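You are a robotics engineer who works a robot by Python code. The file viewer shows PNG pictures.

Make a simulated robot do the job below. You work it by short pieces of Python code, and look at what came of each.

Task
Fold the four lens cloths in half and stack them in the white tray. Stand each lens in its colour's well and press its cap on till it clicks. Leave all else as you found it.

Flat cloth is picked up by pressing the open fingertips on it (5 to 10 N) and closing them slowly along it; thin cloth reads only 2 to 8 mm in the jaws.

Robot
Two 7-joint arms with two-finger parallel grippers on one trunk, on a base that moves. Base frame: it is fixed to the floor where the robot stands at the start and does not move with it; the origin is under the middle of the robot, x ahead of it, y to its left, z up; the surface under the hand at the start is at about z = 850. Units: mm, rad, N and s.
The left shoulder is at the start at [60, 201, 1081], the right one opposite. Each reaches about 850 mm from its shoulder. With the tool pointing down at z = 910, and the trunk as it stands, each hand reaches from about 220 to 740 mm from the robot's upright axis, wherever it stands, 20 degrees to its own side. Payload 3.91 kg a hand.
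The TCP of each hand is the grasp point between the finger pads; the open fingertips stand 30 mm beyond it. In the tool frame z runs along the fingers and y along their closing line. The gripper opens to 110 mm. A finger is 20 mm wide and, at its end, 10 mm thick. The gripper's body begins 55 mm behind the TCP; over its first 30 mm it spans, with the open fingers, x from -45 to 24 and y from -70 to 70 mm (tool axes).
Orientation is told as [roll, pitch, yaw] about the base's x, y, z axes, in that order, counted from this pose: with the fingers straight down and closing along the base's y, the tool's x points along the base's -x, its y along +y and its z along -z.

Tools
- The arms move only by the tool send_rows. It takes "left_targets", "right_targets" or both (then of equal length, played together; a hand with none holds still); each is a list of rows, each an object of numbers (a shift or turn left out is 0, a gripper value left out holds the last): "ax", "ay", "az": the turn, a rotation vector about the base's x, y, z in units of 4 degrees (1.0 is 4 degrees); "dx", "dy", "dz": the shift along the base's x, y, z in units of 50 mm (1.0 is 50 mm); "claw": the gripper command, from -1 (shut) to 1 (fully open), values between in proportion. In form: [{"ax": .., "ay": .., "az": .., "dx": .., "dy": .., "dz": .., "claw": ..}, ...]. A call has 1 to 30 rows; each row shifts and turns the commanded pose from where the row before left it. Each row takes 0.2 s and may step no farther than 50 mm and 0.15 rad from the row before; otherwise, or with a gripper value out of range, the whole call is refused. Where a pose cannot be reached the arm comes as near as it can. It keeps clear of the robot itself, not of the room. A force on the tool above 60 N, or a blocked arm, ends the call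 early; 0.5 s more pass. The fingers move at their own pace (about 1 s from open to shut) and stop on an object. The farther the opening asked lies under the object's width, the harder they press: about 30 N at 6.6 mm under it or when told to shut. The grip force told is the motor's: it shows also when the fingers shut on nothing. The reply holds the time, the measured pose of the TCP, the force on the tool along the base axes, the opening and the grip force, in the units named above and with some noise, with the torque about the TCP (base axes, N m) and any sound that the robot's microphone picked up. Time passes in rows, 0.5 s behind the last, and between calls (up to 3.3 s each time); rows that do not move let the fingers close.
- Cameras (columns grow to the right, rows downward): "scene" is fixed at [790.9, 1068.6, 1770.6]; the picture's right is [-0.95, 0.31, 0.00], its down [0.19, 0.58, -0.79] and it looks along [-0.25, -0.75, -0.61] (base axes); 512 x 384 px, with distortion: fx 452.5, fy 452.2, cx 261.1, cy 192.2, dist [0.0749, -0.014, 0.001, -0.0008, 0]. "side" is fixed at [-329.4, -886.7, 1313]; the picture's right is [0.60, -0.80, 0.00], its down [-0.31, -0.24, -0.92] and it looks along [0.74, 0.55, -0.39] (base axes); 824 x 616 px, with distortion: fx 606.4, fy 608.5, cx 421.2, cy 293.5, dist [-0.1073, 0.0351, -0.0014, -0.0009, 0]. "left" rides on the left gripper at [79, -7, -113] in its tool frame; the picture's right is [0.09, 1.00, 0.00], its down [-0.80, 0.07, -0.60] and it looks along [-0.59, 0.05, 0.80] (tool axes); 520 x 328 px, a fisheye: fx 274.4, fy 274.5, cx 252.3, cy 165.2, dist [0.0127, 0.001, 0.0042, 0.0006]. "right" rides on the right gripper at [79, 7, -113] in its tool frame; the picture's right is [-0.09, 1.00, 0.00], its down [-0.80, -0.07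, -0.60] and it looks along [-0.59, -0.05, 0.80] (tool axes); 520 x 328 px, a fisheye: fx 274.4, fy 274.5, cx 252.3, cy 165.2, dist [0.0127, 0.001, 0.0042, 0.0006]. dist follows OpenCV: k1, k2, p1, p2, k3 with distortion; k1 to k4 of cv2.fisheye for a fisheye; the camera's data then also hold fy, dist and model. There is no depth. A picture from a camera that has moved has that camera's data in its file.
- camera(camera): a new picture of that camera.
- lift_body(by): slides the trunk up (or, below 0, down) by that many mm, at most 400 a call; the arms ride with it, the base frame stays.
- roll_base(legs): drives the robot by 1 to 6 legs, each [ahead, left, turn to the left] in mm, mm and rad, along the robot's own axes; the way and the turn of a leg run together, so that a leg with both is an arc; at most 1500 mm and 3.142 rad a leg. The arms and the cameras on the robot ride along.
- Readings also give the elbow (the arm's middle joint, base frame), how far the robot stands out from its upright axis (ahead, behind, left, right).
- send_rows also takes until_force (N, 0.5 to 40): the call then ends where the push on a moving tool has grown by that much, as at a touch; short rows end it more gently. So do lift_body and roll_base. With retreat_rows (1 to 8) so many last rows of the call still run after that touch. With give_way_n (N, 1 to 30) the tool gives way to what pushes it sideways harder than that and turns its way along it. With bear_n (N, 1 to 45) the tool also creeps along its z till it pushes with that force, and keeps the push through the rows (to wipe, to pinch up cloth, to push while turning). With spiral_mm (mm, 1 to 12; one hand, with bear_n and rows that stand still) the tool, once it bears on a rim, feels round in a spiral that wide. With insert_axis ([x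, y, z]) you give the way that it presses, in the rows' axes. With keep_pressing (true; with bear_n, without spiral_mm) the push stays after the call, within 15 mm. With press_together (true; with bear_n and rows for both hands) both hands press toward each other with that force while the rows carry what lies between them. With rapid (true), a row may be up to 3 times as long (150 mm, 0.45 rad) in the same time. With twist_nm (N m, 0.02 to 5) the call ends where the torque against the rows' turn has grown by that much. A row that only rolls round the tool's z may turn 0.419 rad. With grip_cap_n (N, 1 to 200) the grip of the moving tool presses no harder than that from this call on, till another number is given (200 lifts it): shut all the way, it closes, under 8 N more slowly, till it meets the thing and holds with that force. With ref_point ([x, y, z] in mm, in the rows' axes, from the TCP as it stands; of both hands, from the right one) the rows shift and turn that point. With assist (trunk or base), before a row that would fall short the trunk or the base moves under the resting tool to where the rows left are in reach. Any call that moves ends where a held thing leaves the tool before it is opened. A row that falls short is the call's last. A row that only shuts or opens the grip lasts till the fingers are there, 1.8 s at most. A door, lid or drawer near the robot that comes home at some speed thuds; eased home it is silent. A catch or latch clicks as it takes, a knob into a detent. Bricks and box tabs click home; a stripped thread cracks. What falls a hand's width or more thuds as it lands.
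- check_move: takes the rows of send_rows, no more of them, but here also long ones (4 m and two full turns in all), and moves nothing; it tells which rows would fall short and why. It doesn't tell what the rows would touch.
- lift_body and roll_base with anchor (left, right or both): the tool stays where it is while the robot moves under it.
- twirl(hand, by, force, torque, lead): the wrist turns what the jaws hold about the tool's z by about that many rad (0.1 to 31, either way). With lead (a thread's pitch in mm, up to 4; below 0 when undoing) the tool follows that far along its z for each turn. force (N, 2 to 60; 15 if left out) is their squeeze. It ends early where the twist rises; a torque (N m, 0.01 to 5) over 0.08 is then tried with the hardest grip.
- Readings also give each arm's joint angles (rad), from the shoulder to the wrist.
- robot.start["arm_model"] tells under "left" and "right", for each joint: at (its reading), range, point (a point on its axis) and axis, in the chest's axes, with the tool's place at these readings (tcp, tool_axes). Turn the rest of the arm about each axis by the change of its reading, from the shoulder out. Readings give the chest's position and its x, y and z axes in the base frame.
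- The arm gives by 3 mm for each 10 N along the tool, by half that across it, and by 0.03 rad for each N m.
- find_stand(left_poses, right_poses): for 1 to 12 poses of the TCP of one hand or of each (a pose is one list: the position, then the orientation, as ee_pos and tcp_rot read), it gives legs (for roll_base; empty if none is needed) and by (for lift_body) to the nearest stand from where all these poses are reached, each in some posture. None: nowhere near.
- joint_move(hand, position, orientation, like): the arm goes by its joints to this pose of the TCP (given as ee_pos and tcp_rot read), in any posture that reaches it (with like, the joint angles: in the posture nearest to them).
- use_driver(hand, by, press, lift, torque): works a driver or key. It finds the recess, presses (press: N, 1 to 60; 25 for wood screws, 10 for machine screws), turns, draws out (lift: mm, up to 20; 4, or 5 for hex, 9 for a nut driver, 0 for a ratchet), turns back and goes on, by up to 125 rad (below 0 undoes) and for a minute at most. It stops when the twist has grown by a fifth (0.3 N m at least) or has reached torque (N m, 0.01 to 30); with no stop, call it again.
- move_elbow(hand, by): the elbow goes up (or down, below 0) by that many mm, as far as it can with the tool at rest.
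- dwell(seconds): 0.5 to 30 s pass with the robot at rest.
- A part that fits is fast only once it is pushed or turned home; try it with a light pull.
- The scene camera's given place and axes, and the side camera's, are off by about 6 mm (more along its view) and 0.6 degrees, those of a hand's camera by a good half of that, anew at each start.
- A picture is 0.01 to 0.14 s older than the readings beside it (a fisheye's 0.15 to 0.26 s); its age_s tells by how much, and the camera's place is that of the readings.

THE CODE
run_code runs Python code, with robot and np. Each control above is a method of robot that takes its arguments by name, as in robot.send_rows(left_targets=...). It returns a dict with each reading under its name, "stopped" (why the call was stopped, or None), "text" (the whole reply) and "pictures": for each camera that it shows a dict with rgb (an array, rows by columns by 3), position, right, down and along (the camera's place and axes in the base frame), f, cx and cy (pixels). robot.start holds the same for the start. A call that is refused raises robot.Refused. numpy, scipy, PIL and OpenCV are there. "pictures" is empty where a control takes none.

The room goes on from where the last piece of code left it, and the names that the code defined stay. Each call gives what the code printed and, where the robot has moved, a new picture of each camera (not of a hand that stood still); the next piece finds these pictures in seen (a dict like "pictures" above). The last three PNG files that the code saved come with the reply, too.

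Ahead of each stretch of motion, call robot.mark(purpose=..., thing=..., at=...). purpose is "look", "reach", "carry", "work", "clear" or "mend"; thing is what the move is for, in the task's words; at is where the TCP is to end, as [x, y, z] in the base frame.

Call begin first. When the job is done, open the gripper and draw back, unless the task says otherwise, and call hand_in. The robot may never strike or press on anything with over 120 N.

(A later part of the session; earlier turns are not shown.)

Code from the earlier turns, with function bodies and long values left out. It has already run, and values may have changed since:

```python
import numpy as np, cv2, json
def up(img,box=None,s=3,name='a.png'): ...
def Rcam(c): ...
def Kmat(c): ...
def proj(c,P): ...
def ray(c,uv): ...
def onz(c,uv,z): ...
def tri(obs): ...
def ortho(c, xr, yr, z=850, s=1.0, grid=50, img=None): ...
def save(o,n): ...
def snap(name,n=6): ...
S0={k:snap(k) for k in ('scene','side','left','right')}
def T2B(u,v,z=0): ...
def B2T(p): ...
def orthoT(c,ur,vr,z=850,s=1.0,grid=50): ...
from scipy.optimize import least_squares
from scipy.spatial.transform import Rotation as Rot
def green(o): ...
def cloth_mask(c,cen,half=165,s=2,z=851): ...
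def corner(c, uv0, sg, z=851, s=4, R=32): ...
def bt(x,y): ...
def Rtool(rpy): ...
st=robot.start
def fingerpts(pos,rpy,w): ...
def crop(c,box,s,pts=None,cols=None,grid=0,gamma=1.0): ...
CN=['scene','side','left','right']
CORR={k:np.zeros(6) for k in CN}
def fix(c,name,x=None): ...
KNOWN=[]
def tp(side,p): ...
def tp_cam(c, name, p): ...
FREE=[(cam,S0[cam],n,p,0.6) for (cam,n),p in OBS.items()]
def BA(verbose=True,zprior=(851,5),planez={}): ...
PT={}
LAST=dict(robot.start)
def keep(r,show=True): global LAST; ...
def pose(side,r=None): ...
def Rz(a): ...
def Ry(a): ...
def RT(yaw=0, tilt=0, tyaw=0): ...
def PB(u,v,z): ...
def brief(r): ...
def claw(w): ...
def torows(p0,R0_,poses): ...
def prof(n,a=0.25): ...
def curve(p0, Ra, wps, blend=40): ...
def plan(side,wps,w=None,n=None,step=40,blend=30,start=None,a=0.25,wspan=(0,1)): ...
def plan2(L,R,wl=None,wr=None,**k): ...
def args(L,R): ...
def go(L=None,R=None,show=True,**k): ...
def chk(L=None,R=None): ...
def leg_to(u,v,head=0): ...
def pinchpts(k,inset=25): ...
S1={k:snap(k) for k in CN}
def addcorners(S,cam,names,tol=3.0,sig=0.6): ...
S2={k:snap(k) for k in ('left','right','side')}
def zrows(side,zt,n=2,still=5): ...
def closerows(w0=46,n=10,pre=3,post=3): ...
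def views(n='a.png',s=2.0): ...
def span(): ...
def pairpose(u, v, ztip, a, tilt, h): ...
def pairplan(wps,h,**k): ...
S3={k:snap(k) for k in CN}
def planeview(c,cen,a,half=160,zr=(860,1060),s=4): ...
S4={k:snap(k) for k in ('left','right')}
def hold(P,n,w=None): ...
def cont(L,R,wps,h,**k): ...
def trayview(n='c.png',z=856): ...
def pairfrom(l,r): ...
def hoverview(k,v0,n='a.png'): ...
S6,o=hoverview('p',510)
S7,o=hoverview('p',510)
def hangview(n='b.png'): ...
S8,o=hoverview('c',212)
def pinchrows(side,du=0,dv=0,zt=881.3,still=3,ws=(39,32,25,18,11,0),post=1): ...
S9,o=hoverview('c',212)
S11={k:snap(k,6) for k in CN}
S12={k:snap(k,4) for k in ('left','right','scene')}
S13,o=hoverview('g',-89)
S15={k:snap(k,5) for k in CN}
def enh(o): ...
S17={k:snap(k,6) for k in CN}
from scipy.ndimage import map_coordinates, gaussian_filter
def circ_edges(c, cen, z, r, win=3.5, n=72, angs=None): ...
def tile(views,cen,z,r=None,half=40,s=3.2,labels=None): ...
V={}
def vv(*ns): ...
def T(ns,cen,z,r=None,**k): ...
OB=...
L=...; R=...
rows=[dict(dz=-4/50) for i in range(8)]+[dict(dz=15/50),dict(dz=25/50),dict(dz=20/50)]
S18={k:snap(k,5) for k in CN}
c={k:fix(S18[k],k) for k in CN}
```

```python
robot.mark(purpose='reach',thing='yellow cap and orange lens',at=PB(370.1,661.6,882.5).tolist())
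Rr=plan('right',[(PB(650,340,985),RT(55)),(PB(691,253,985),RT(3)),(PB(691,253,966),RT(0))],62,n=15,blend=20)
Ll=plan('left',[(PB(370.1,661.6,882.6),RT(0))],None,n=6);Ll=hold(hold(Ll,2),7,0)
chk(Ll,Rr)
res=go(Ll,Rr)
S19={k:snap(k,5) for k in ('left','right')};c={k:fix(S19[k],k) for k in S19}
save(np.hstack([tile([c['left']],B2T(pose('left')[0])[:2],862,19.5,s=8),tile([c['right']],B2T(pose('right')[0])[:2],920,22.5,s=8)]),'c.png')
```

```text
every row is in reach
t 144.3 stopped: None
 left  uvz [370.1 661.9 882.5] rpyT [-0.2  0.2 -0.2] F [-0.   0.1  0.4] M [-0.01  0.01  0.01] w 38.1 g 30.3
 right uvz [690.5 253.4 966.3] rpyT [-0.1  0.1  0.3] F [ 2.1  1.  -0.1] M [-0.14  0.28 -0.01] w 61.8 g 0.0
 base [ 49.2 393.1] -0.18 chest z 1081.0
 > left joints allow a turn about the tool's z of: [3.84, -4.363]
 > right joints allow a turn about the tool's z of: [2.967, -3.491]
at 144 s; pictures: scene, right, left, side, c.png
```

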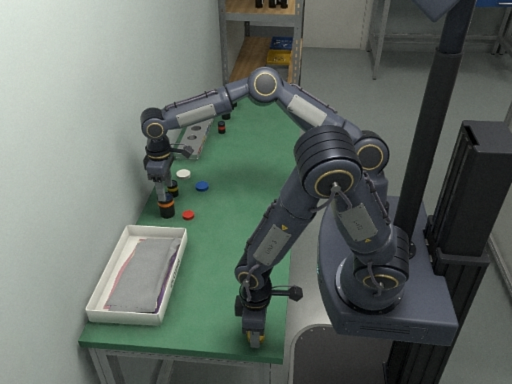

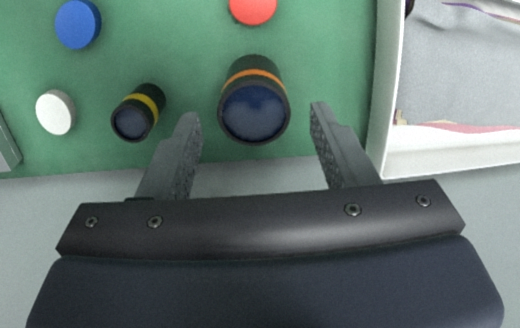

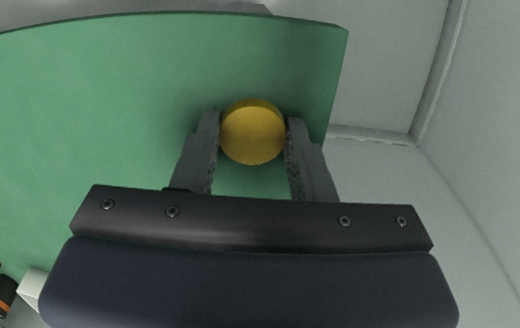

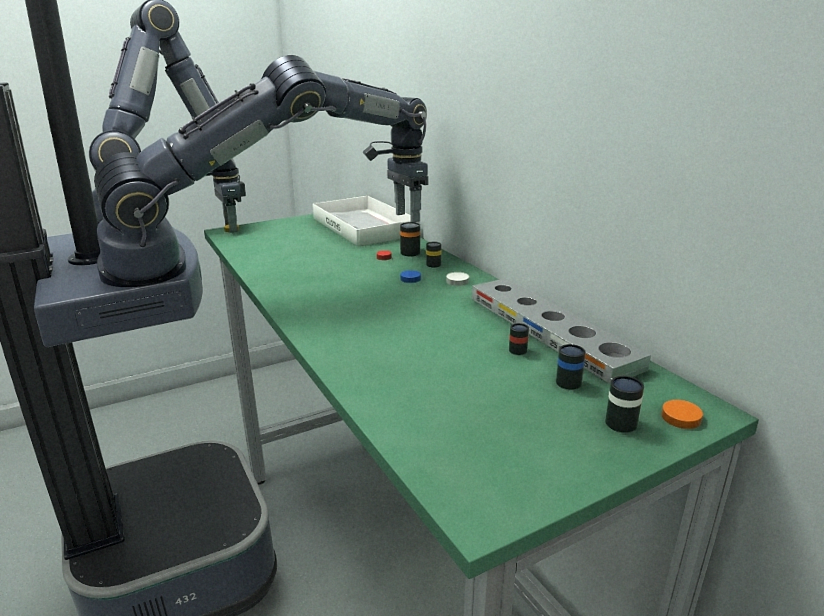

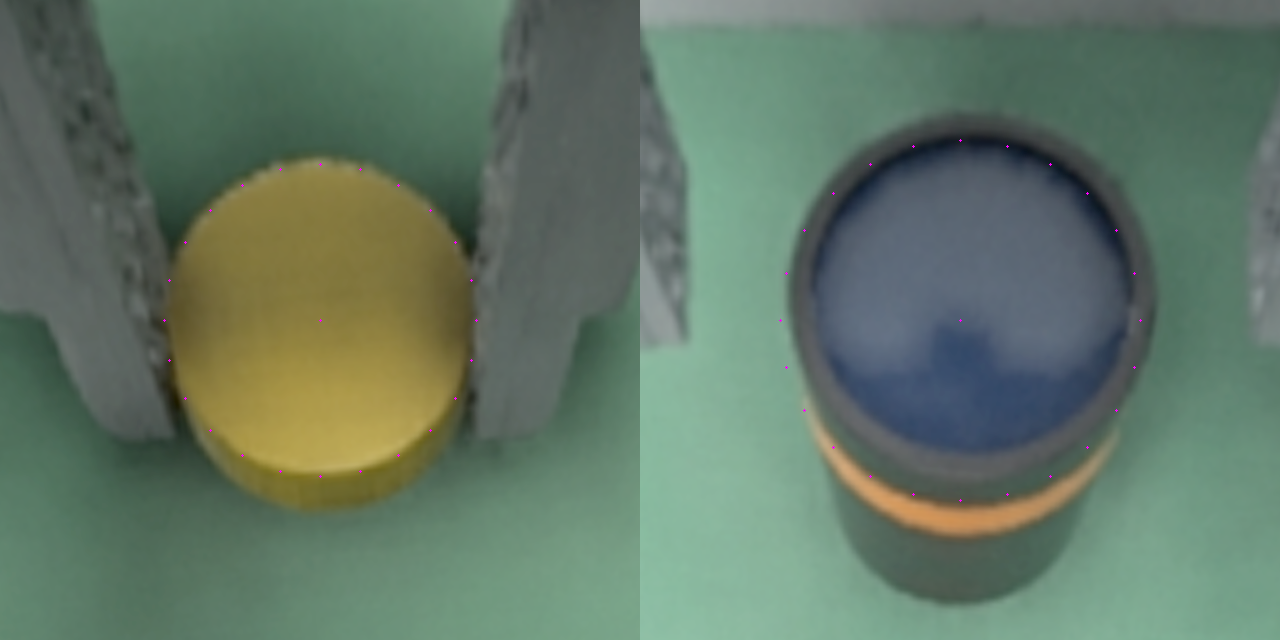

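```python
ZT=850.0
def model_pts(c,o,kind,zb=ZT,n=48):
    # returns (angle, height fraction) samples on the outline of a standing cylinder, or on a hole's rim
    cu=B2T(c['position']);d=cu[:2]-o[:2];D=np.linalg.norm(d);a0=np.arctan2(d[1],d[0]);b=np.arccos(min(o[3]/max(D,1e-6),1))
    A=np.linspace(0,2*np.pi,n,endpoint=False);near=np.abs((A-a0+np.pi)%(2*np.pi)-np.pi)<b
    if kind=='well': return np.array([(a,1.) for a in A])
    S=[(a,1.) for a in A[~near]]+[(a,0.) for a in A[near]]
    if kind=='cap': S+=[(a,1.) for a in A[np.abs((A-a0+np.pi)%(2*np.pi)-np.pi)<b-0.4]]
    else: S+=[(a0+sg*b,h) for sg in(-1,1) for h in (0.1,0.2,0.3,0.4,0.5,0.87,0.94)]
    return np.array(S)
def mp3(o,S,zb=ZT,dr=0): return T2B(o[0]+(o[3]+dr)*np.cos(S[:,0]),o[1]+(o[3]+dr)*np.sin(S[:,0]),zb+(o[2]-zb)*S[:,1])
def handmask(name,c,w):
    # pixels hidden by the own fingers and body
    m=np.zeros(c['rgb'].shape[:2],np.uint8)
    if name not in('left','right'): return m
    cc=fix(TOOLCAM[name],name)
    for sy in(-1,1):
        for z0,z1,t in((5,31,11),(-55,6,16)):
            P=np.array([(x,sy*(w/2+y),z) for x in(-11,11) for y in(-1,t) for z in(z0,z1)],float)
            cv2.fillConvexPoly(m,cv2.convexHull(proj(cc,P).astype(np.float32)).astype(np.int32),1)
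    poly=[(0,200),(90,184),(430,203),(520,215),(520,328),(0,328)] if name=='left' else [(0,215),(80,201),(436,179),(520,200),(520,328),(0,328)]
    cv2.fillPoly(m,[np.array(poly)],1)
    return cv2.dilate(m,np.ones((5,5),np.uint8))
def toolcam(name):
    Ps=[];Rs=[]
    for S,r in ((S0,st),(S19,LAST)):
        p,R=pose(name,r);Ps.append((S[name]['position']-p)@R);Rs.append(Rcam(S[name])@R)
    print(name,np.round(Ps,2).tolist(),np.round(np.mean(Rs,0),3).tolist())
    d=dict(S0[name]);d['position']=np.mean(Ps,0);d['right'],d['down'],d['along']=np.mean(Rs,0);return d
TOOLCAM={k:toolcam(k) for k in('left','right')}
def find_edges(c,o,kind,mask=None,zb=ZT,win=3.0):
    S=model_pts(c,o,kind,zb);p=proj(c,mp3(o,S,zb));S2=S.copy()
    side=(S[:,1]>0)&(S[:,1]<1);S2[~side,0]+=0.02;S2[side,1]+=0.02
    t=proj(c,mp3(o,S2,zb))-p;n=np.c_[t[:,1],-t[:,0]];n/=np.linalg.norm(n,axis=1)[:,None]
    ss=np.arange(-win,win+1e-6,0.1);Q=p[:,None,:]+n[:,None,:]*ss[None,:,None];img=c['rgb'].astype(float)
    I=np.stack([map_coordinates(img[...,k],[Q[...,1].ravel(),Q[...,0].ravel()],order=3,mode='nearest') for k in range(3)],-1).reshape(len(S),len(ss),3)
    G=np.linalg.norm(gaussian_filter(I,(0,3,0),order=(0,1,0),mode='nearest'),axis=-1)*10;k=G.argmax(1);q=Q[np.arange(len(S)),k]
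    ok=(k>3)&(k<len(ss)-4)&(G.max(1)>7)&(p[:,0]>4)&(p[:,1]>4)&(p[:,0]<img.shape[1]-5)&(p[:,1]<img.shape[0]-5)
    if mask is not None: ok&=mask[np.clip(p[:,1].astype(int),0,img.shape[0]-1),np.clip(p[:,0].astype(int),0,img.shape[1]-1)]==0
    return S[ok],q[ok],n[ok]
def fit1(c,o,kind,mask=None,zb=ZT,free=(0,1),wins=(6,3,2),show=False):
    o=np.array(o,float)
    for w in wins:
        S,q,n=find_edges(c,o,kind,mask,zb,w)
        if len(S)<8: return None,0,9
        def res(x):
            oo=o.copy();oo[list(free)]=x;return ((proj(c,mp3(oo,S,zb))-q)*n).sum(1)
        s=least_squares(res,o[list(free)],loss='cauchy',f_scale=0.4);o[list(free)]=s.x
    return o,len(S),float(np.median(np.abs(res(s.x))))
for nm,S in dict(S18=S18,S19=S19).items():
    for k in S: V[nm+k[0]+(k[1] if k[0]=='s' else '')]=(k,S[k])
WID=dict(S0=110,S1=110,S2=46,S3=2,S4=2,S6=46,S7=3,S8=46,S9=3,S11=12,S12=12,S13=43,S15=2,S17=12,S18=58,S19=62)
import re
def vmask(n): return handmask(V[n][0],V[n][1],WID[re.match(r'S\d+',n).group()])
def kindof(k): return k[1:]
USE={'ycap':['S0l','S6l','S7l','S18l','S0sc'],'rcap':['S0l','S1l','S4l','S4r','S8l','S9l','S0si'],'bcap':['S0l','S1l','S4r','S12r','S8r','S9r','S15l','S19r','S0si'],'wcap':['S0l','S4r','S15l','S19r','S0si'],'ocap':['S0r','S1l','S3r','S0si'],
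'olens':['S1l','S4l','S4r','S12l','S19r','S0si'],'ylens':['S4r','S12r','S19r','S8l','S9l','S0si'],'rlens':['S0r','S1r','S2l','S3l','S0si'],'blens':['S0r','S1l','S3l','S3r','S0si'],'wlens':['S0r','S1r','S3r','S0si'],
'rwell':['S1l','S13l','S15l','S15r','S0si'],'ywell':['S0r','S1l','S3l','S15r','S0si'],'bwell':['S0r','S1l','S3l','S15r','S0si'],'wwell':['S3l','S3r','S0si'],'owell':['S2l','S3l','S3r','S0si']}
for k in USE:
    print(k)
    for n in USE[k]:
        fr=(0,1,2,3) if kindof(k)=='lens' else (0,1,3)
        o,N,e=fit1(vv(n)[0],OB[k],kindof(k),vmask(n),free=fr,wins=(4,3,2))
        print('   ',n,None if o is None else o.round(1),N,round(e,2))
```

```text
left [[78.66, -5.99, -114.05], [78.82, -5.98, -114.15]] [[0.089, 0.996, -0.0], [-0.802, 0.071, -0.594], [-0.591, 0.053, 0.805]]
right [[80.13, 7.93, -113.42], [80.24, 7.11, -113.45]] [[-0.087, 0.996, 0.0], [-0.801, -0.07, -0.594], [-0.592, -0.052, 0.804]]
ycap
    S0l [370.2 660.8 862.   19.6] 65 0.11
    S6l [369.8 662.3 862.   19.4] 58 0.1
    S7l [370.4 662.1 862.   19.4] 59 0.11
    S18l [370.1 661.8 862.   19.5] 62 0.12
    S0sc [370.8 662.4 862.   19.5] 60 0.15
rcap
    S0l [627.1 256.1 862.   17.3] 65 0.19
    S1l [627.5 255.7 862.   17.3] 65 0.11
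    S4l [627.2 257.7 862.   17.4] 65 0.2
    S4r [625.9 255.8 862.   17.2] 65 0.2
    S8l [626.7 257.2 862.   17.4] 53 0.19
    S9l [626.8 257.1 862.   17.4] 54 0.2
    S0si [626.5 252.  862.   16.7] 66 0.1
bcap
    S0l [616.  106.7 862.   21.3] 65 0.11
    S1l [616.7 105.6 862.   21.5] 63 0.17
    S4r [614.8 107.1 862.   21.3] 62 0.1
    S12r [616.4 110.1 862.   21.1] 60 0.21
    S8r [613.7 107.1 862.   21. ] 64 0.29
    S9r [613.3 106.4 862.   21. ] 64 0.29
    S15l [616.7 106.4 862.   21.5] 46 0.1
    S19r [617.  108.3 862.   21.3] 51 0.11
    S0si [615.3 102.4 862.   21. ] 66 0.1
wcap
    S0l [693.7  46.4 862.   23.5] 62 0.1
    S4r [692.3  46.8 862.   23.7] 64 0.2
    S15l [695.2  45.6 862.   23.7] 61 0.1
    S19r [694.3  48.3 862.   23.4] 64 0.12
    S0si [693.5  41.8 862.   23.6] 66 0.1
ocap
    S0r [ 689.1 -525.9  862.    25.7] 65 0.17
    S1l [ 690.8 -526.2  862.    25.9] 65 0.16
    S3r [ 688.6 -527.3  862.    25.8] 63 0.17
    S0si [ 689.4 -529.9  862.    26. ] 66 0.1
olens
    S1l [695.2 252.7 917.9  22.8] 51 0.09
    S4l [695.6 251.3 917.7  23.2] 62 0.1
    S4r [693.  251.7 917.4  22.7] 50 0.09
    S12l [695.  254.4 918.   23.2] 62 0.11
    S19r [694.7 251.9 917.6  23.3] 61 0.15
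    S0si [694.7 250.6 919.2  22.5] 62 0.19
ylens
    S4r [700.3 155.9 896.9  16.4] 62 0.09
    S12r [701.  159.2 897.5  16.7] 62 0.11
    S19r [701.4 155.5 897.7  16.6] 62 0.1
    S8l None 0 9
    S9l None 0 9
    S0si [701.7 154.2 898.8  16.2] 62 0.1
rlens
    S0r [ 615.4 -264.   891.    14.6] 62 0.11
    S1r [ 616.7 -263.3  891.5   14.4] 62 0.1
    S2l [ 616.9 -264.7  892.5   14.9] 50 0.1
    S3l [ 616.4 -264.1  891.4   14.8] 62 0.09
    S0si [ 616.1 -263.2  891.7   14.7] 62 0.12
blens
    S0r [ 617.8 -381.8  903.9   18.2] 62 0.13
    S1l [ 619.3 -382.3  903.4   18.6] 62 0.1
    S3l [ 619.  -382.6  903.9   18.6] 61 0.1
    S3r [ 617.8 -381.4  902.4   18.5] 62 0.11
    S0si [ 618.6 -382.   904.5   18.4] 62 0.1
wlens
    S0r [ 608.3 -495.5  909.4   20.3] 61 0.1
    S1r [ 609.  -496.9  910.1   20.2] 46 0.1
    S3r [ 607.9 -495.4  909.7   20.5] 61 0.1
    S0si [ 609.5 -496.1  906.1   20.5] 62 0.15
rwell
    S1l [712.7 -90.4 876.5  15.8] 48 0.16
    S13l None 0 9
    S15l [713.1 -92.3 876.5  15.7] 48 0.11
    S15r [710.4 -89.7 876.5  15.6] 48 0.09
    S0si [713.9 -87.3 876.5  15.7] 48 0.11
ywell
    S0r [ 711.8 -163.3  876.5   17.7] 36 0.11
    S1l [ 712.8 -162.9  876.5   17.8] 48 0.11
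    S3l [ 714.4 -162.4  876.5   18.1] 48 0.11
    S15r [ 710.6 -161.6  876.5   17.6] 48 0.12
    S0si [ 714.  -159.6  876.5   17.6] 48 0.1
bwell
    S0r [ 711.7 -235.3  876.5   19.7] 47 0.11
    S1l [ 712.9 -234.9  876.5   19.6] 38 0.09
    S3l [ 714.2 -235.   876.5   20. ] 48 0.11
    S15r [ 711.1 -233.7  876.5   19.9] 47 0.1
    S0si [ 714.1 -232.4  876.5   19.7] 48 0.09
wwell
    S3l [ 714.2 -307.8  876.5   22. ] 48 0.11
    S3r [ 711.2 -306.3  876.5   21.4] 40 0.1
    S0si [ 714.5 -304.2  876.5   21.9] 48 0.1
owell
    S2l None 0 9
    S3l [ 714.2 -380.3  876.5   24.4] 48 0.15
    S3r [ 711.2 -377.7  876.5   23.9] 48 0.1
    S0si [ 714.7 -376.5  876.5   24.2] 48 0.1
at 144 s; pictures: none, as the robot has not moved
```

```python
from scipy.sparse import lil_matrix
for k,o in dict(olens=[694.8,252,917.7,22.9],ylens=[701,156,897.5,16.5],rlens=[616.3,-264,891.5,14.6],blens=[618.5,-382,903.6,18.5],wlens=[608.4,-496,909.7,20.4]).items(): OB[k]=o
for k in USE: USE[k]=[n for n in USE[k] if (k,n) not in {('ylens','S8l'),('ylens','S9l'),('rwell','S13l'),('owell','S2l')}]
EDG=[]
def addedges(k,n,mask=None):
    c=vv(n)[0];m=vmask(n) if mask is None else mask
    o,N,e=fit1(c,OB[k],kindof(k),m,free=(0,1),wins=(4,3,2))
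    if o is None: print('no',k,n);return
    S,q,nn=find_edges(c,o,kindof(k),m,ZT,2.0);EDG.append((k,n,S,q,nn));return o
for k in USE:
    for n in USE[k]: addedges(k,n)
vid={id(V[n][1]):n for n in V}
DV={}
def fixv(n,C=None,D=None):
    name,c=V[n];c=fix(c,name,None if C is None else C[name]);d=(DV if D is None else D).get(n)
    if d is not None:
        # a small error of the told hand pose, about the wrist side of the tool
        Rm=Rot.from_rotvec(d[:3]).as_matrix();c=dict(c);piv=c['position']+60*np.array(c['along'])
        c['position']=piv+Rm@(c['position']-piv)+d[3:]
        for a in('right','down','along'): c[a]=Rm@c[a]
    return c
FING=[('left',(10,-55,30),(161.0,107.5)),('left',(10,55,30),(342.7,122.7)),('right',(10,-55,30),(158.0,116.5)),('right',(10,55,30),(350.8,100.3))]
def BA2(verbose=True):
    hv=sorted({n for _,n,*_ in EDG if V[n][0] in('left','right')}|{vid[id(f[1])] for f in FREE if f[0] in('left','right')})
    ks=sorted({e[0] for e in EDG});cn=sorted({f[2] for f in FREE})
    x0=np.r_[np.concatenate([CORR[k] for k in CN]),np.concatenate([DV.get(n,np.zeros(6)) for n in hv]),np.concatenate([OB[k] for k in ks]),np.concatenate([B2T(PT[n])[:2] for n in cn])]
    i1=24+6*len(hv);i2=i1+4*len(ks)
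    def un(x): return {k:x[6*i:6*i+6] for i,k in enumerate(CN)},{n:x[24+6*i:30+6*i] for i,n in enumerate(hv)},{k:x[i1+4*i:i1+4*i+4] for i,k in enumerate(ks)},{n:x[i2+2*i:i2+2*i+2] for i,n in enumerate(cn)}
    def res(x):
        C,D,O,Q=un(x);cache={};r=[]
        def cc(n):
            if n not in cache: cache[n]=fixv(n,C,D)
            return cache[n]
        for k,n,S,q,nn in EDG: r.append(((proj(cc(n),mp3(O[k],S))-q)*nn).sum(1)/0.9)
        for cam,c,n,uv,s in FREE: r.append((proj(cc(vid[id(c)]),PB(*Q[n],851))[0]-uv)/s)
        for cam,c,X,uv,s in KNOWN:
            if cam in('scene','side'): r.append((proj(cc(vid[id(c)]),X)[0]-uv)/1.0)
        for cam,p,uv in FING: r.append((proj(fix(TOOLCAM[cam],cam,C[cam]),p)[0]-uv)/1.0)
        for k in CN:
            a,t=(0.0105,6) if k in('scene','side') else (0.006,3.5);r+= [C[k][:3]/a,C[k][3:]/np.array([t,t,1.5*t])]
        for n in hv: r+=[D[n][:3]/0.003,D[n][3:]/0.7]
        wz=[O[k][2] for k in ks if k[1:]=='well'];cz=[O[k][2] for k in ks if k[1:]=='cap']
        r+=[(np.array(wz)-np.mean(wz))/0.1,(np.array(cz)-np.mean(cz))/0.1]
        return np.concatenate(r)
    s=least_squares(res,x0,loss='soft_l1',x_scale='jac',max_nfev=12)
    C,D,O,Q=un(s.x);CORR.update(C);DV.update(D)
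    for k in ks: OB[k]=list(O[k])
    if verbose:
        for k in CN: print(k,np.degrees(CORR[k][:3]).round(2),CORR[k][3:].round(1))
        for k in ks: print(k,np.round(OB[k],1))
        for n in hv: print(n,np.degrees(D[n][:3]).round(2),B2T(D[n][3:]).round(1),end=' | ')
        print([ (proj(fix(TOOLCAM[cam],cam),p)[0]-uv).round(1) for cam,p,uv in FING])
import time;t0=time.time();BA2();print(time.time()-t0)
```

```text
scene [0.1  0.28 0.24] [-1.3  0.4  4.9]
side [-0.38  0.04 -0.34] [-1.6 -1.  -4.1]
left [ 0.08 -0.14  0.14] [-0.4  0.1 -2.7]
right [ 0.16  0.   -0.18] [-1.7  3.5  7.3]
bcap [616.7 106.9 861.2  21.6]
blens [ 618.7 -381.8  904.6   18.3]
bwell [ 711.5 -234.4  878.6   19.8]
ocap [ 691.2 -528.3  861.1   26.2]
olens [694.6 252.4 918.6  23. ]
owell [ 711.9 -378.3  878.7   24.1]
rcap [627.7 257.1 861.1  17.6]
rlens [ 615.8 -263.4  892.3   14.5]
rwell [711.  -90.2 878.7  15.7]
wcap [695.1  46.  861.2  23.8]
wlens [ 609.2 -496.3  909.9   20.4]
wwell [ 711.8 -306.4  878.7   21.7]
ycap [369.8 662.3 861.2  19.6]
ylens [701.6 155.6 899.   16.4]
ywell [ 711.3 -162.3  878.7   17.7]
S0l [0.15 0.09 0.  ] [-0.3  0.5  0.3] | S0r [ 0.01 -0.14  0.05] [-0.2  0.9  0.1] | S12l [-0.14  0.   -0.17] [-0.6 -1.1  0.3] | S12r [-0.16  0.16 -0.14] [ 0.2 -2.3  0.8] | S15l [ 0.03 -0.03  0.06] [ 0.1  0.1 -0. ] | S15r [ 0.04 -0.04 -0.02] [ 0.1  0.  -0. ] | S18l [0.   0.04 0.  ] [-0.2  0.  -0.3] | S19r [-0.04  0.    0.03] [ 0.7  0.2 -0.4] | S1l [ 0.18  0.01 -0.04] [-0.3  0.1  0.1] | S1r [ 0.03 -0.03 -0.01] [0.  0.3 0. ] | S2l [0.04 0.08 0.05] [ 0.1  0.2 -0.5] | S2r [-0.05 -0.01  0.02] [ 0.1 -0.4 -0.3] | S3l [-0.   -0.03  0.02] [ 0.1  0.5 -0.1] | S3r [ 0.   -0.05  0.01] [-0.3 -0.4  0.2] | S4l [-0.02  0.03  0.11] [ 0.2 -0.   0.1] | S4r [-0.01  0.02  0.04] [0.1 0.  0.3] | S6l [-0.02  0.03  0.01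] [ 0.  -0.1 -0.1] | S7l [ 0.01  0.06 -0.  ] [-0.3  0.   0.1] | S8l [-0.01  0.01 -0.  ] [ 0.1 -0.1  0. ] | S8r [-0.03  0.04 -0.04] [ 0.4 -0.2 -0.1] | S9l [ 0.01  0.01 -0.01] [ 0.  -0.1 -0. ] | S9r [0.01 0.02 0.02] [ 0.8  0.3 -0.2] | [array([-0. ,  0.4]), array([-1.9, -0. ]), array([1. , 0.1]), array([-1.7,  0.8])]
27.99868869781494
at 144 s; pictures: none, as the robot has not moved
```

```python
def look(side,k,n=5,free=(0,1),zb=ZT,o=None,wins=(7,3,2),w=None):
    S=snap(side,n);c=fix(S,side);m=handmask(side,S,LAST[side+'_width'] if w is None else w)
    oo,N,e=fit1(c,OB[k] if o is None else o,kindof(k),m,zb,free,wins)
    t=B2T(pose(side)[0])
    if oo is not None: print(k,'seen at',oo.round(1),'from TCP',(oo[:2]-t[:2]).round(1),N,round(e,2))
    return oo,c
def overlay(c,items,box,s=6,gamma=0.7):
    pts=np.vstack([proj(c,mp3(np.array(o),model_pts(c,np.array(o),kind,zb),zb)) for o,kind,zb in items])
    return crop(c,box,s,pts,gamma=gamma)
o,c_=look('right','olens')
robot.mark(purpose='reach',thing='orange lens',at=PB(o[0],o[1],920).tolist())
Rr=plan('right',[(PB(o[0],o[1],950),RT(0)),(PB(o[0],o[1],920),None)],None,n=7,blend=8);Rr=hold(hold(Rr,1),3,0)
res=go(None,Rr)
o2,c_=look('right','olens',free=(0,1))
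save(overlay(c_,[(o2,'lens',ZT)],(170,60,340,200)),'a.png')
```

```text
olens seen at [694.  252.2 918.6  23. ] from TCP [ 3.4 -1.2] 62 0.4
t 147.1 stopped: None
 left  uvz [370.1 661.6 882.5] rpyT [-0.2  0.2 -0.2] F [-0.1 -0.   0.6] M [ 0.01 -0.02  0.  ] w 38.1 g 29.6
 right uvz [694.4 252.  920.3] rpyT [-0.4  0.1 -0.3] F [ 1.8 -1.3  2.3] M [-0.24  0.27 -0.03] w 46.2 g 29.7
 base [ 49.2 393.1] -0.18 chest z 1080.6
 > right joints allow a turn about the tool's z of: [2.967, -3.491]
olens seen at [694.8 251.9 918.6  23. ] from TCP [ 0.4 -0.2] 43 0.33
at 147 s; pictures: scene, right, side, a.png
```

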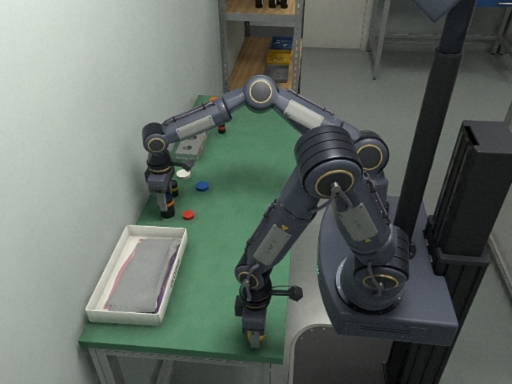

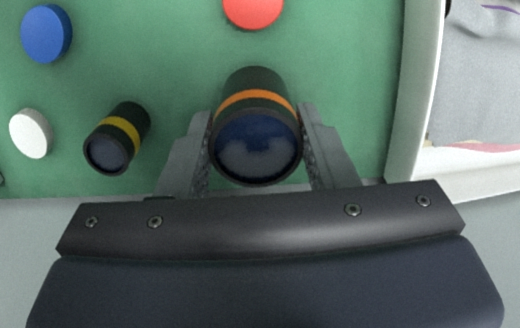

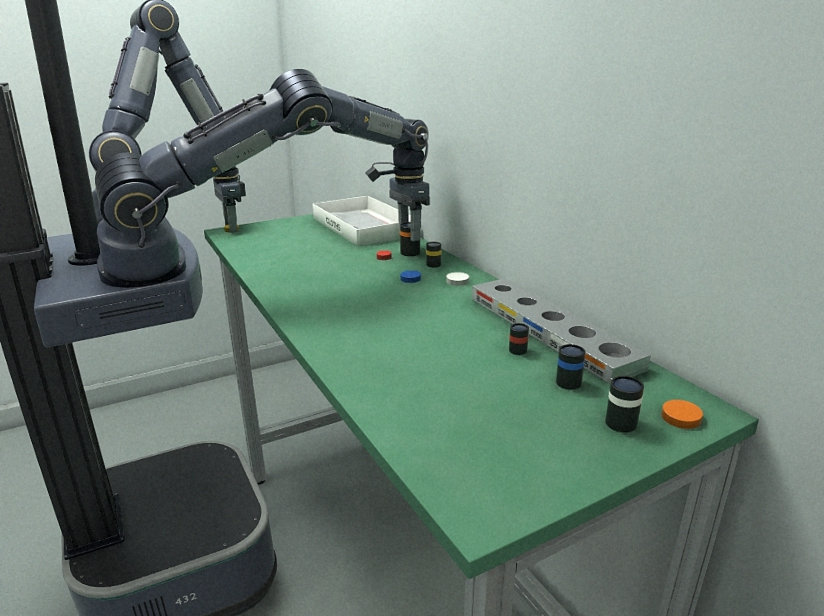

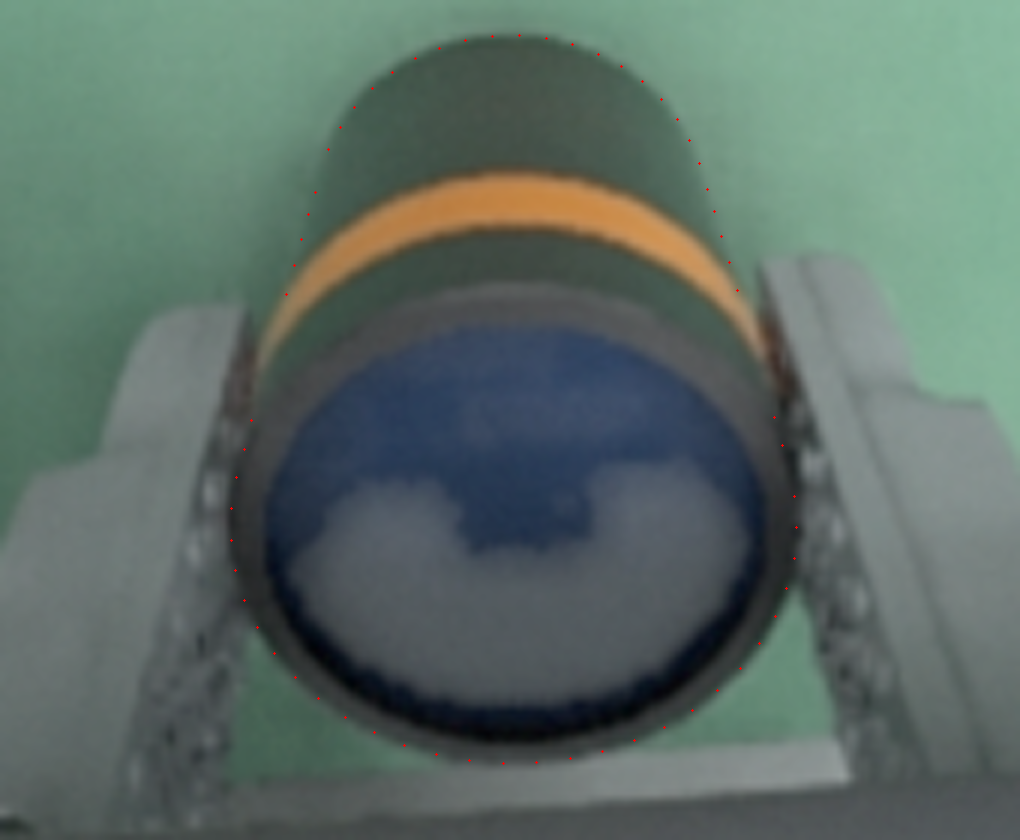

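```python
robot.mark(purpose='carry',thing='orange lens',at=PB(OB['owell'][0],OB['owell'][1],928).tolist())
Ll,Rr=plan2([(PB(370,661.6,940),RT(0)),(PB(400,650,1000),RT(0))],[(PB(694.4,252,985),RT(0)),(PB(650,200,1005),RT(-5)),(PB(545,90,1005),RT(-18))],step=36)
chk(Ll,Rr)
res=go(Ll,Rr,show=False)
res=keep(robot.roll_base(legs=[leg_to(62,68,18)]))
ow=OB['owell']
Rr=plan('right',[(PB(660,-300,1005),RT(0)),(PB(ow[0]-0.4,ow[1]+0.2,1000),RT(0)),(PB(ow[0]-0.4,ow[1]+0.2,975),None)],step=36,blend=20)
chk(None,Rr)
```

```text
every row is in reach
t 152.7 stopped: None
 left  uvz [319.  418.7 999.4] rpyT [ 0.3 -0.2 17.5] F [0.  0.  0.5] M [0.01 0.   0.01] w 38.1 g 29.8
 right uvz [ 625.4  -72.6 1005. ] rpyT [ 0.6 -0.3 -0.5] F [ 1.7  2.1 -2.6] M [-0.29  0.22 -0.03] w 46.2 g 29.6
 base [65.7 67.5] 17.75 chest z 1080.4
every row is in reach
at 153 s; pictures: scene, right, left, side
```

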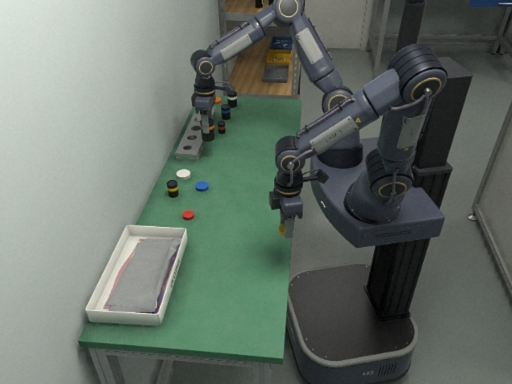

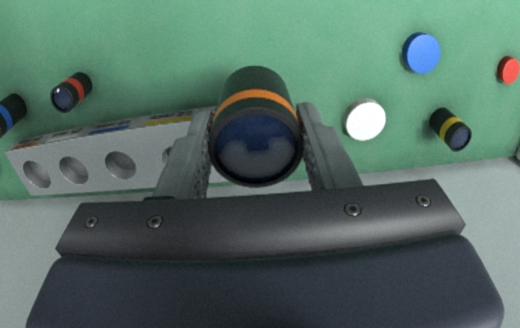

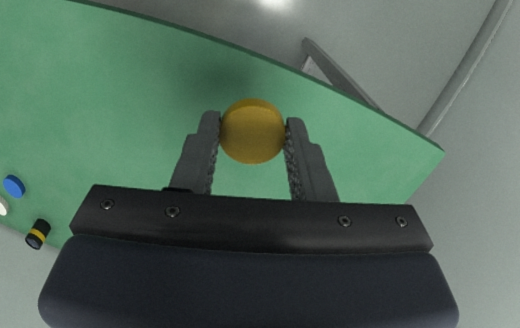

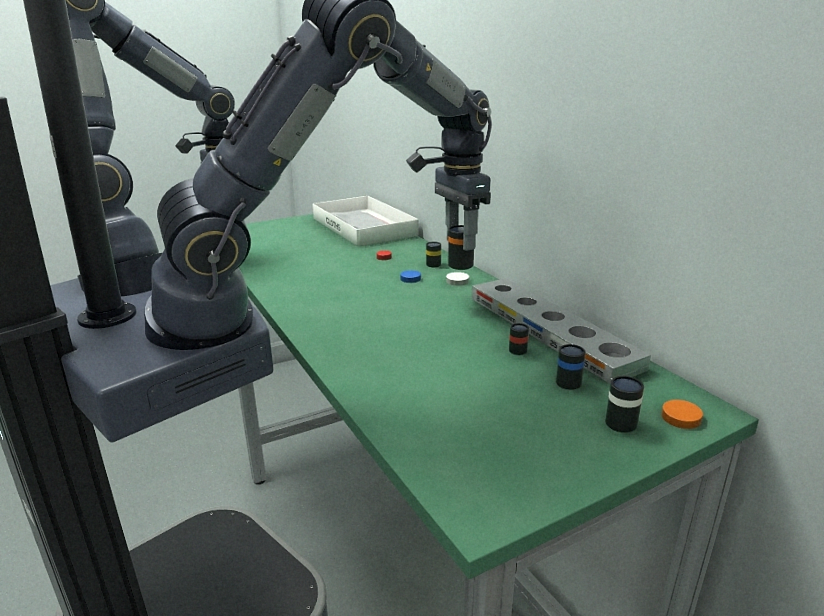

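```python
S20={'right':snap('right',4)}
for k in('owell','wwell','bwell','rlens','ylens','wcap','bcap'): look('right',k,3,wins=(4,3,2))
Rr=plan('right',[(PB(690,-330,1003),RT(0)),(PB(ow[0]-0.4,ow[1]+0.2,992),RT(0)),(PB(ow[0]-0.4,ow[1]+0.2,968),None)],step=34,blend=20)
res=go(None,Rr)
def wellcheck(ks,side='right',box=(120,10,520,200),s=4):
    items=[]
    for k in ks:
        o,c_=look(side,k,4,wins=(5,3,2))
        if o is not None: print('     vs map',(o[:2]-OB[k][:2]).round(1));items.append((o,kindof(k),ZT))
    return c_,items
c_,items=wellcheck(['wwell','bwell','ocap','blens'])
save(overlay(c_,items+[(OB['owell'],'well',ZT)],(20,0,500,200),3.3),'a.png')
save(crop(fix(snap('side',4),'side'),(540,270,700,400),8),'b.png')
```

```text
owell seen at [ 711.7 -379.6  878.7   24.1] from TCP [  86.3 -307. ] 48 0.11
wwell seen at [ 711.5 -307.1  878.7   21.7] from TCP [  86.1 -234.5] 48 0.1
bwell seen at [ 711.2 -234.6  878.6   19.8] from TCP [  85.8 -162. ] 48 0.1
rlens seen at [ 615.  -264.2  892.3   14.5] from TCP [ -10.4 -191.6] 62 0.15
ylens seen at [701.  156.4 899.   16.4] from TCP [ 75.6 229. ] 62 0.21
wcap seen at [694.6  46.4 861.2  23.8] from TCP [ 69.2 119. ] 63 0.1
bcap seen at [616.3 107.2 861.2  21.6] from TCP [ -9.1 179.8] 61 0.1
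t 156.4 stopped: None
 left  uvz [319.3 417.2 999.9] rpyT [ 0.4 -0.3 17.4] F [0.  0.  0.6] M [-0.01 -0.01  0.  ] w 38.1 g 29.4
 right uvz [ 711.6 -377.9  967.7] rpyT [-0.1 -0.2  0.1] F [ 1.9  2.2 -2.7] M [-0.28  0.25 -0.02] w 46.2 g 29.8
 base [65.7 67.6] 17.75 chest z 1080.4
 > right joints allow a turn about the tool's z of: [3.491, -2.793]
wwell seen at [ 711.9 -305.4  878.7   21.7] from TCP [ 0.2 72.5] 46 0.4
     vs map [0.1 1. ]
bwell seen at [ 711.8 -233.1  878.6   19.8] from TCP [1.000e-01 1.448e+02] 46 0.24
     vs map [0.2 1.3]
ocap seen at [ 691.6 -528.4  861.1   26.2] from TCP [ -20.1 -150.4] 63 0.19
     vs map [ 0.3 -0. ]
at 156 s; pictures: scene, right, side, a.png, b.png
```

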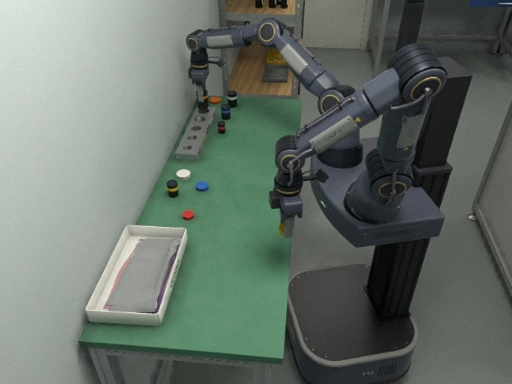

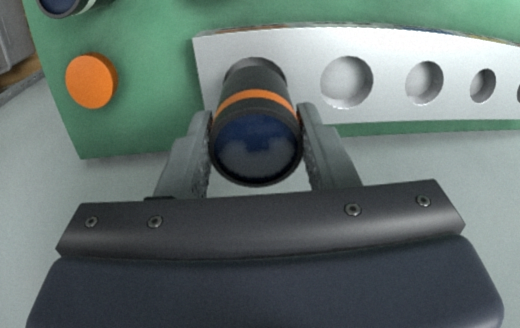

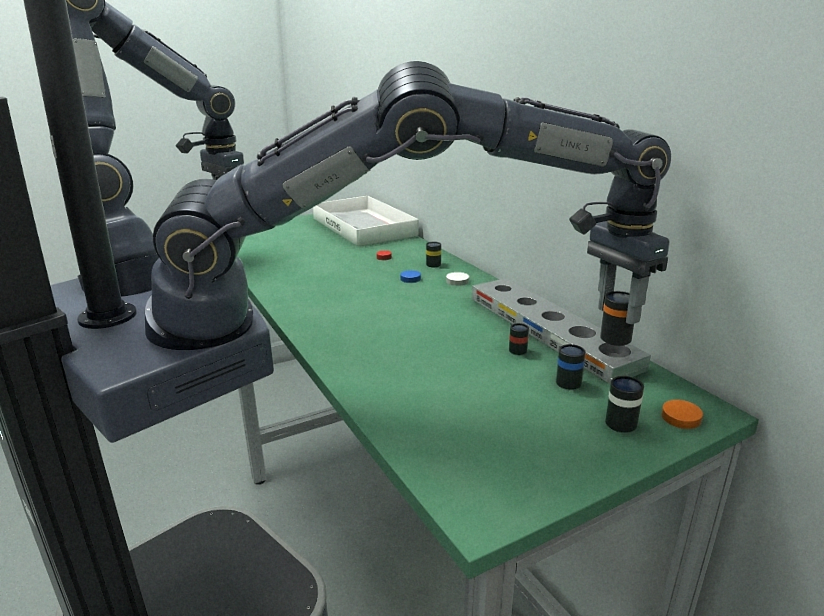

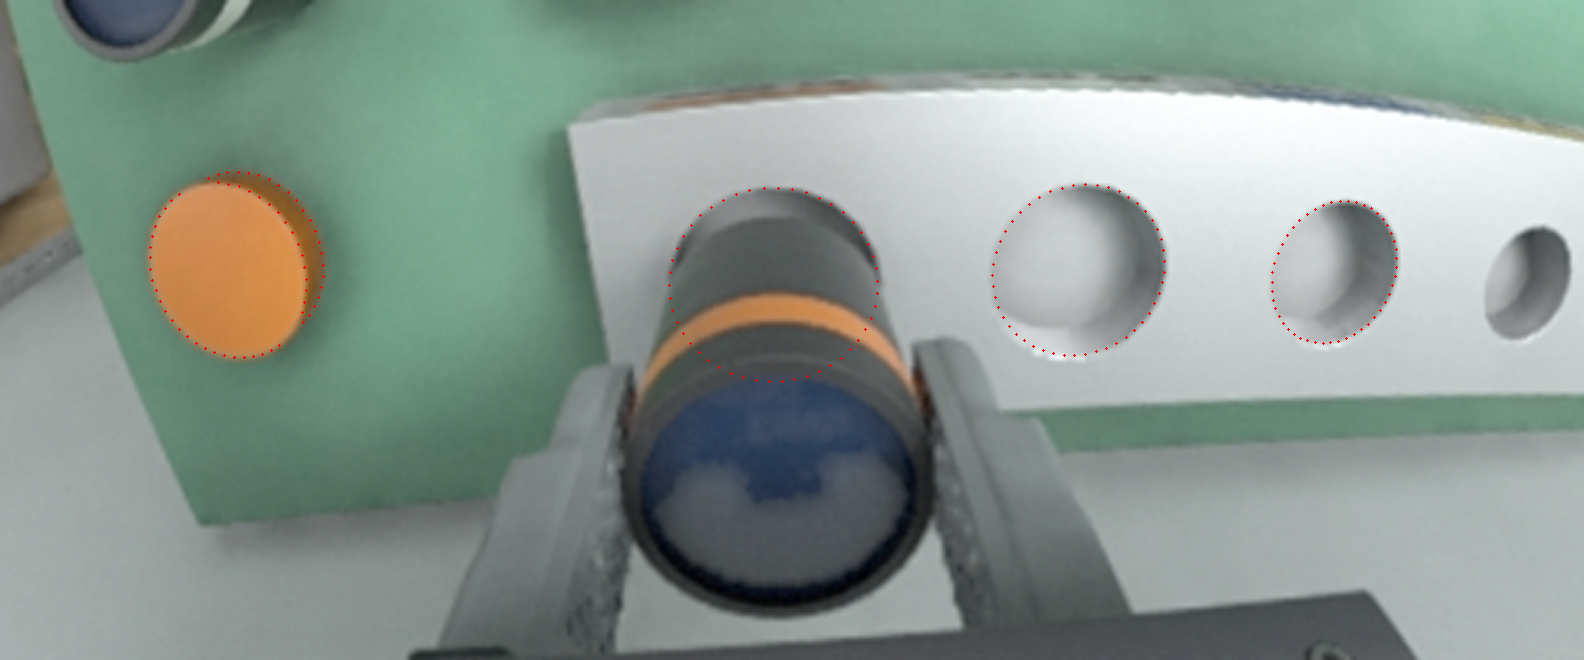

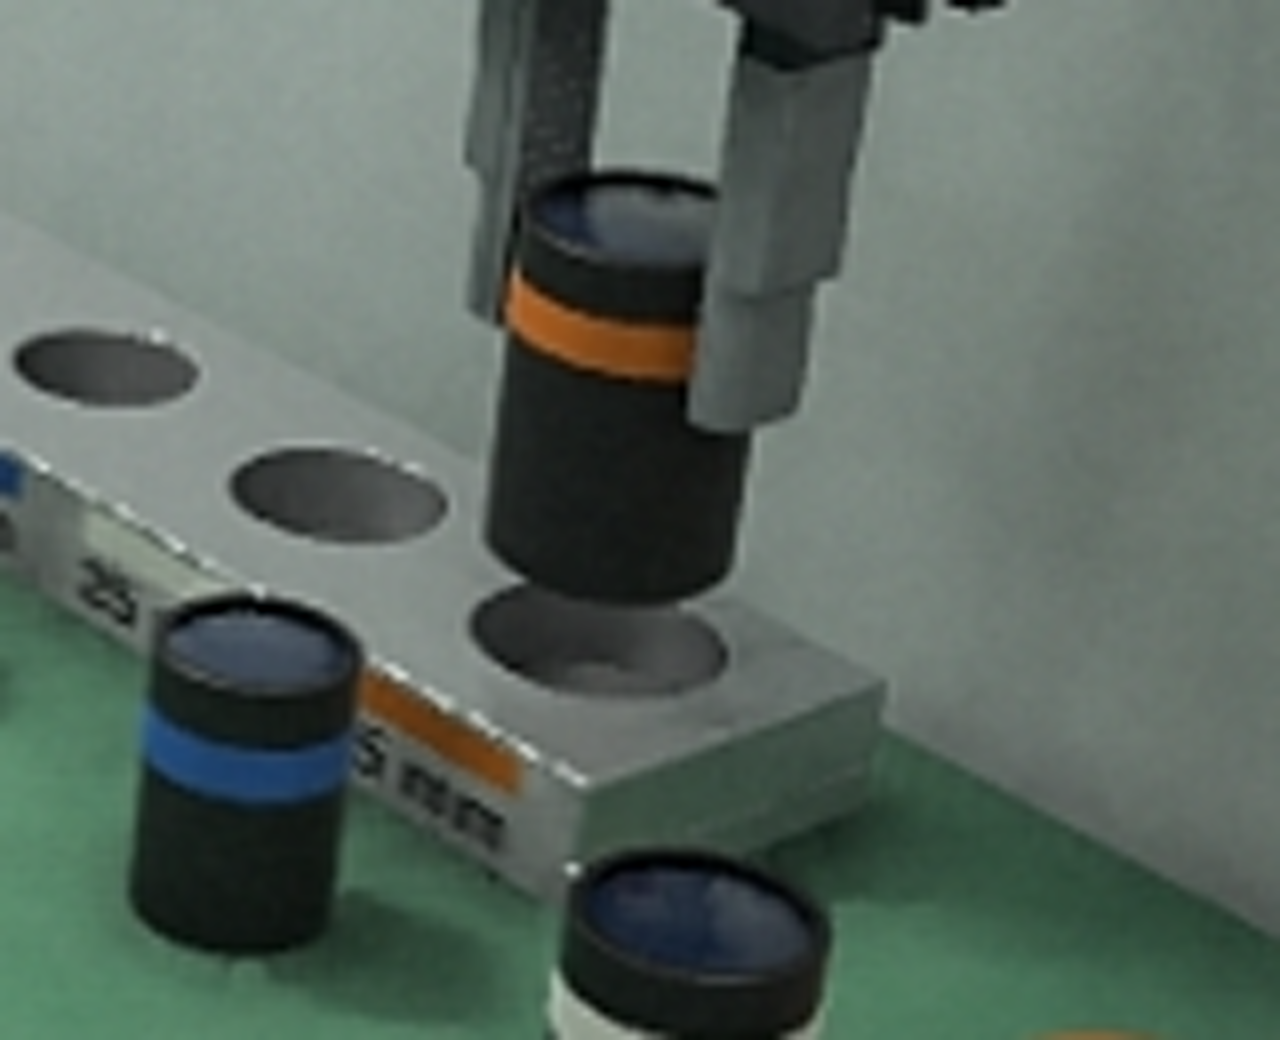

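```python
def down(side,z1,step=4.0,first=(0,0),**k):
    z0=pose(side)[0][2];n=int(np.ceil((z0-z1)/step));d=PB(first[0],first[1],0)/50
    rows=[dict(dz=float((z1-z0)/n/50)) for i in range(n)];rows[0].update(dx=float(d[0]),dy=float(d[1]))
    return keep(robot.send_rows(**{side+'_targets':rows},**k))
res=down('right',922,4.5,until_force=5)
```

```text
t 159.0 stopped: stopped in row 11 (right hand): the force on the tool changed by as much as was asked; the commanded pose now lies on the row's line, as far along as the tool got
 left  uvz [319.3 417.2 999.9] rpyT [ 0.4 -0.3 17.4] F [-0.   0.1  0.5] M [-0.01 -0.    0.01] w 38.1 g 30.6
 right uvz [ 712.  -378.3  932.2] rpyT [-0.1 -0.2  0.1] F [ 0.  -0.1 -1.4] M [-0.01 -0.01  0.  ] w 46.2 g 30.0
 base [65.7 67.6] 17.75 chest z 1080.4
 > right joints allow a turn about the tool's z of: [3.491, -2.793]
 > stopped in row 11 (right hand): the force on the tool changed by as much as was asked; the commanded pose now lies on the row's line, as far along as the tool got
at 159 s; pictures: scene, right, side
```

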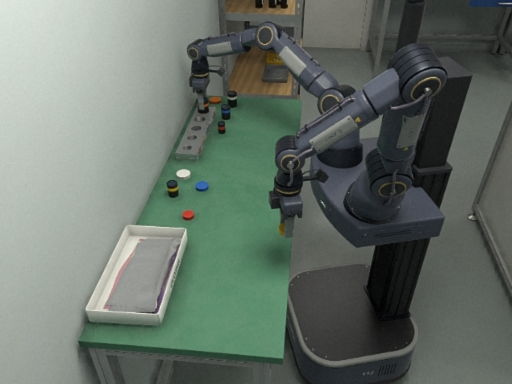

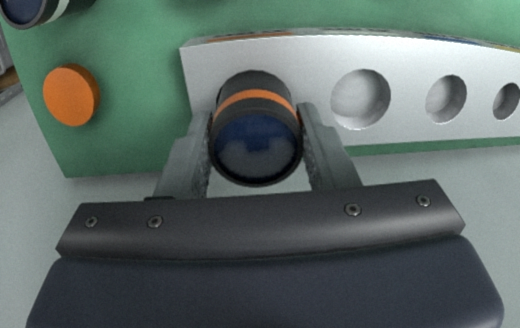

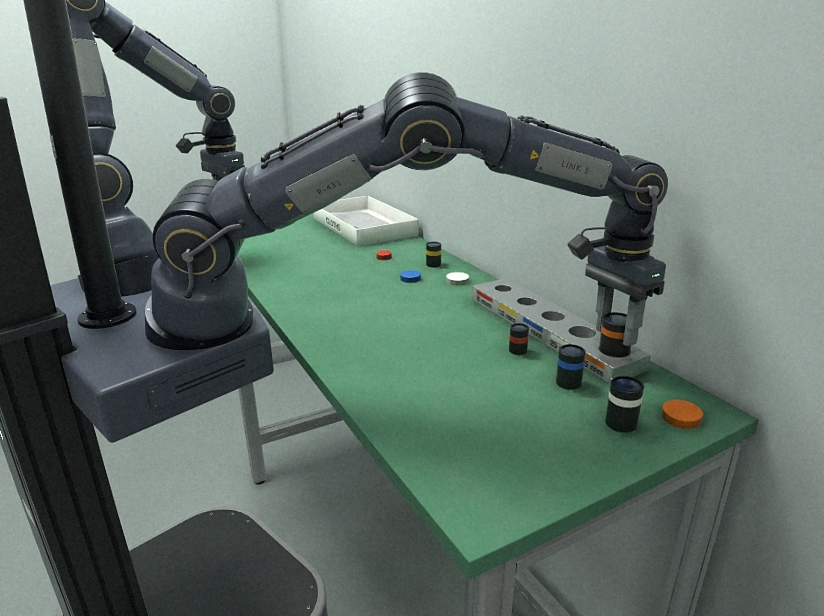

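```python
c_=fix(snap('right',6),'right');A=np.linspace(0,2*np.pi,60)
outs=[]
for zf in (857,861):
    pts=np.vstack([proj(c_,T2B(OB[k][0]+0.2+OB[k][3]*np.cos(A),OB[k][1]+1+OB[k][3]*np.sin(A),z)) for k in('wwell','bwell') for z in(zf,878.7)])
    outs.append(crop(c_,(320,60,480,140),9,pts,gamma=1.6))
save(np.vstack(outs),'a.png')
```

```text
at 159 s; pictures: a.png
```

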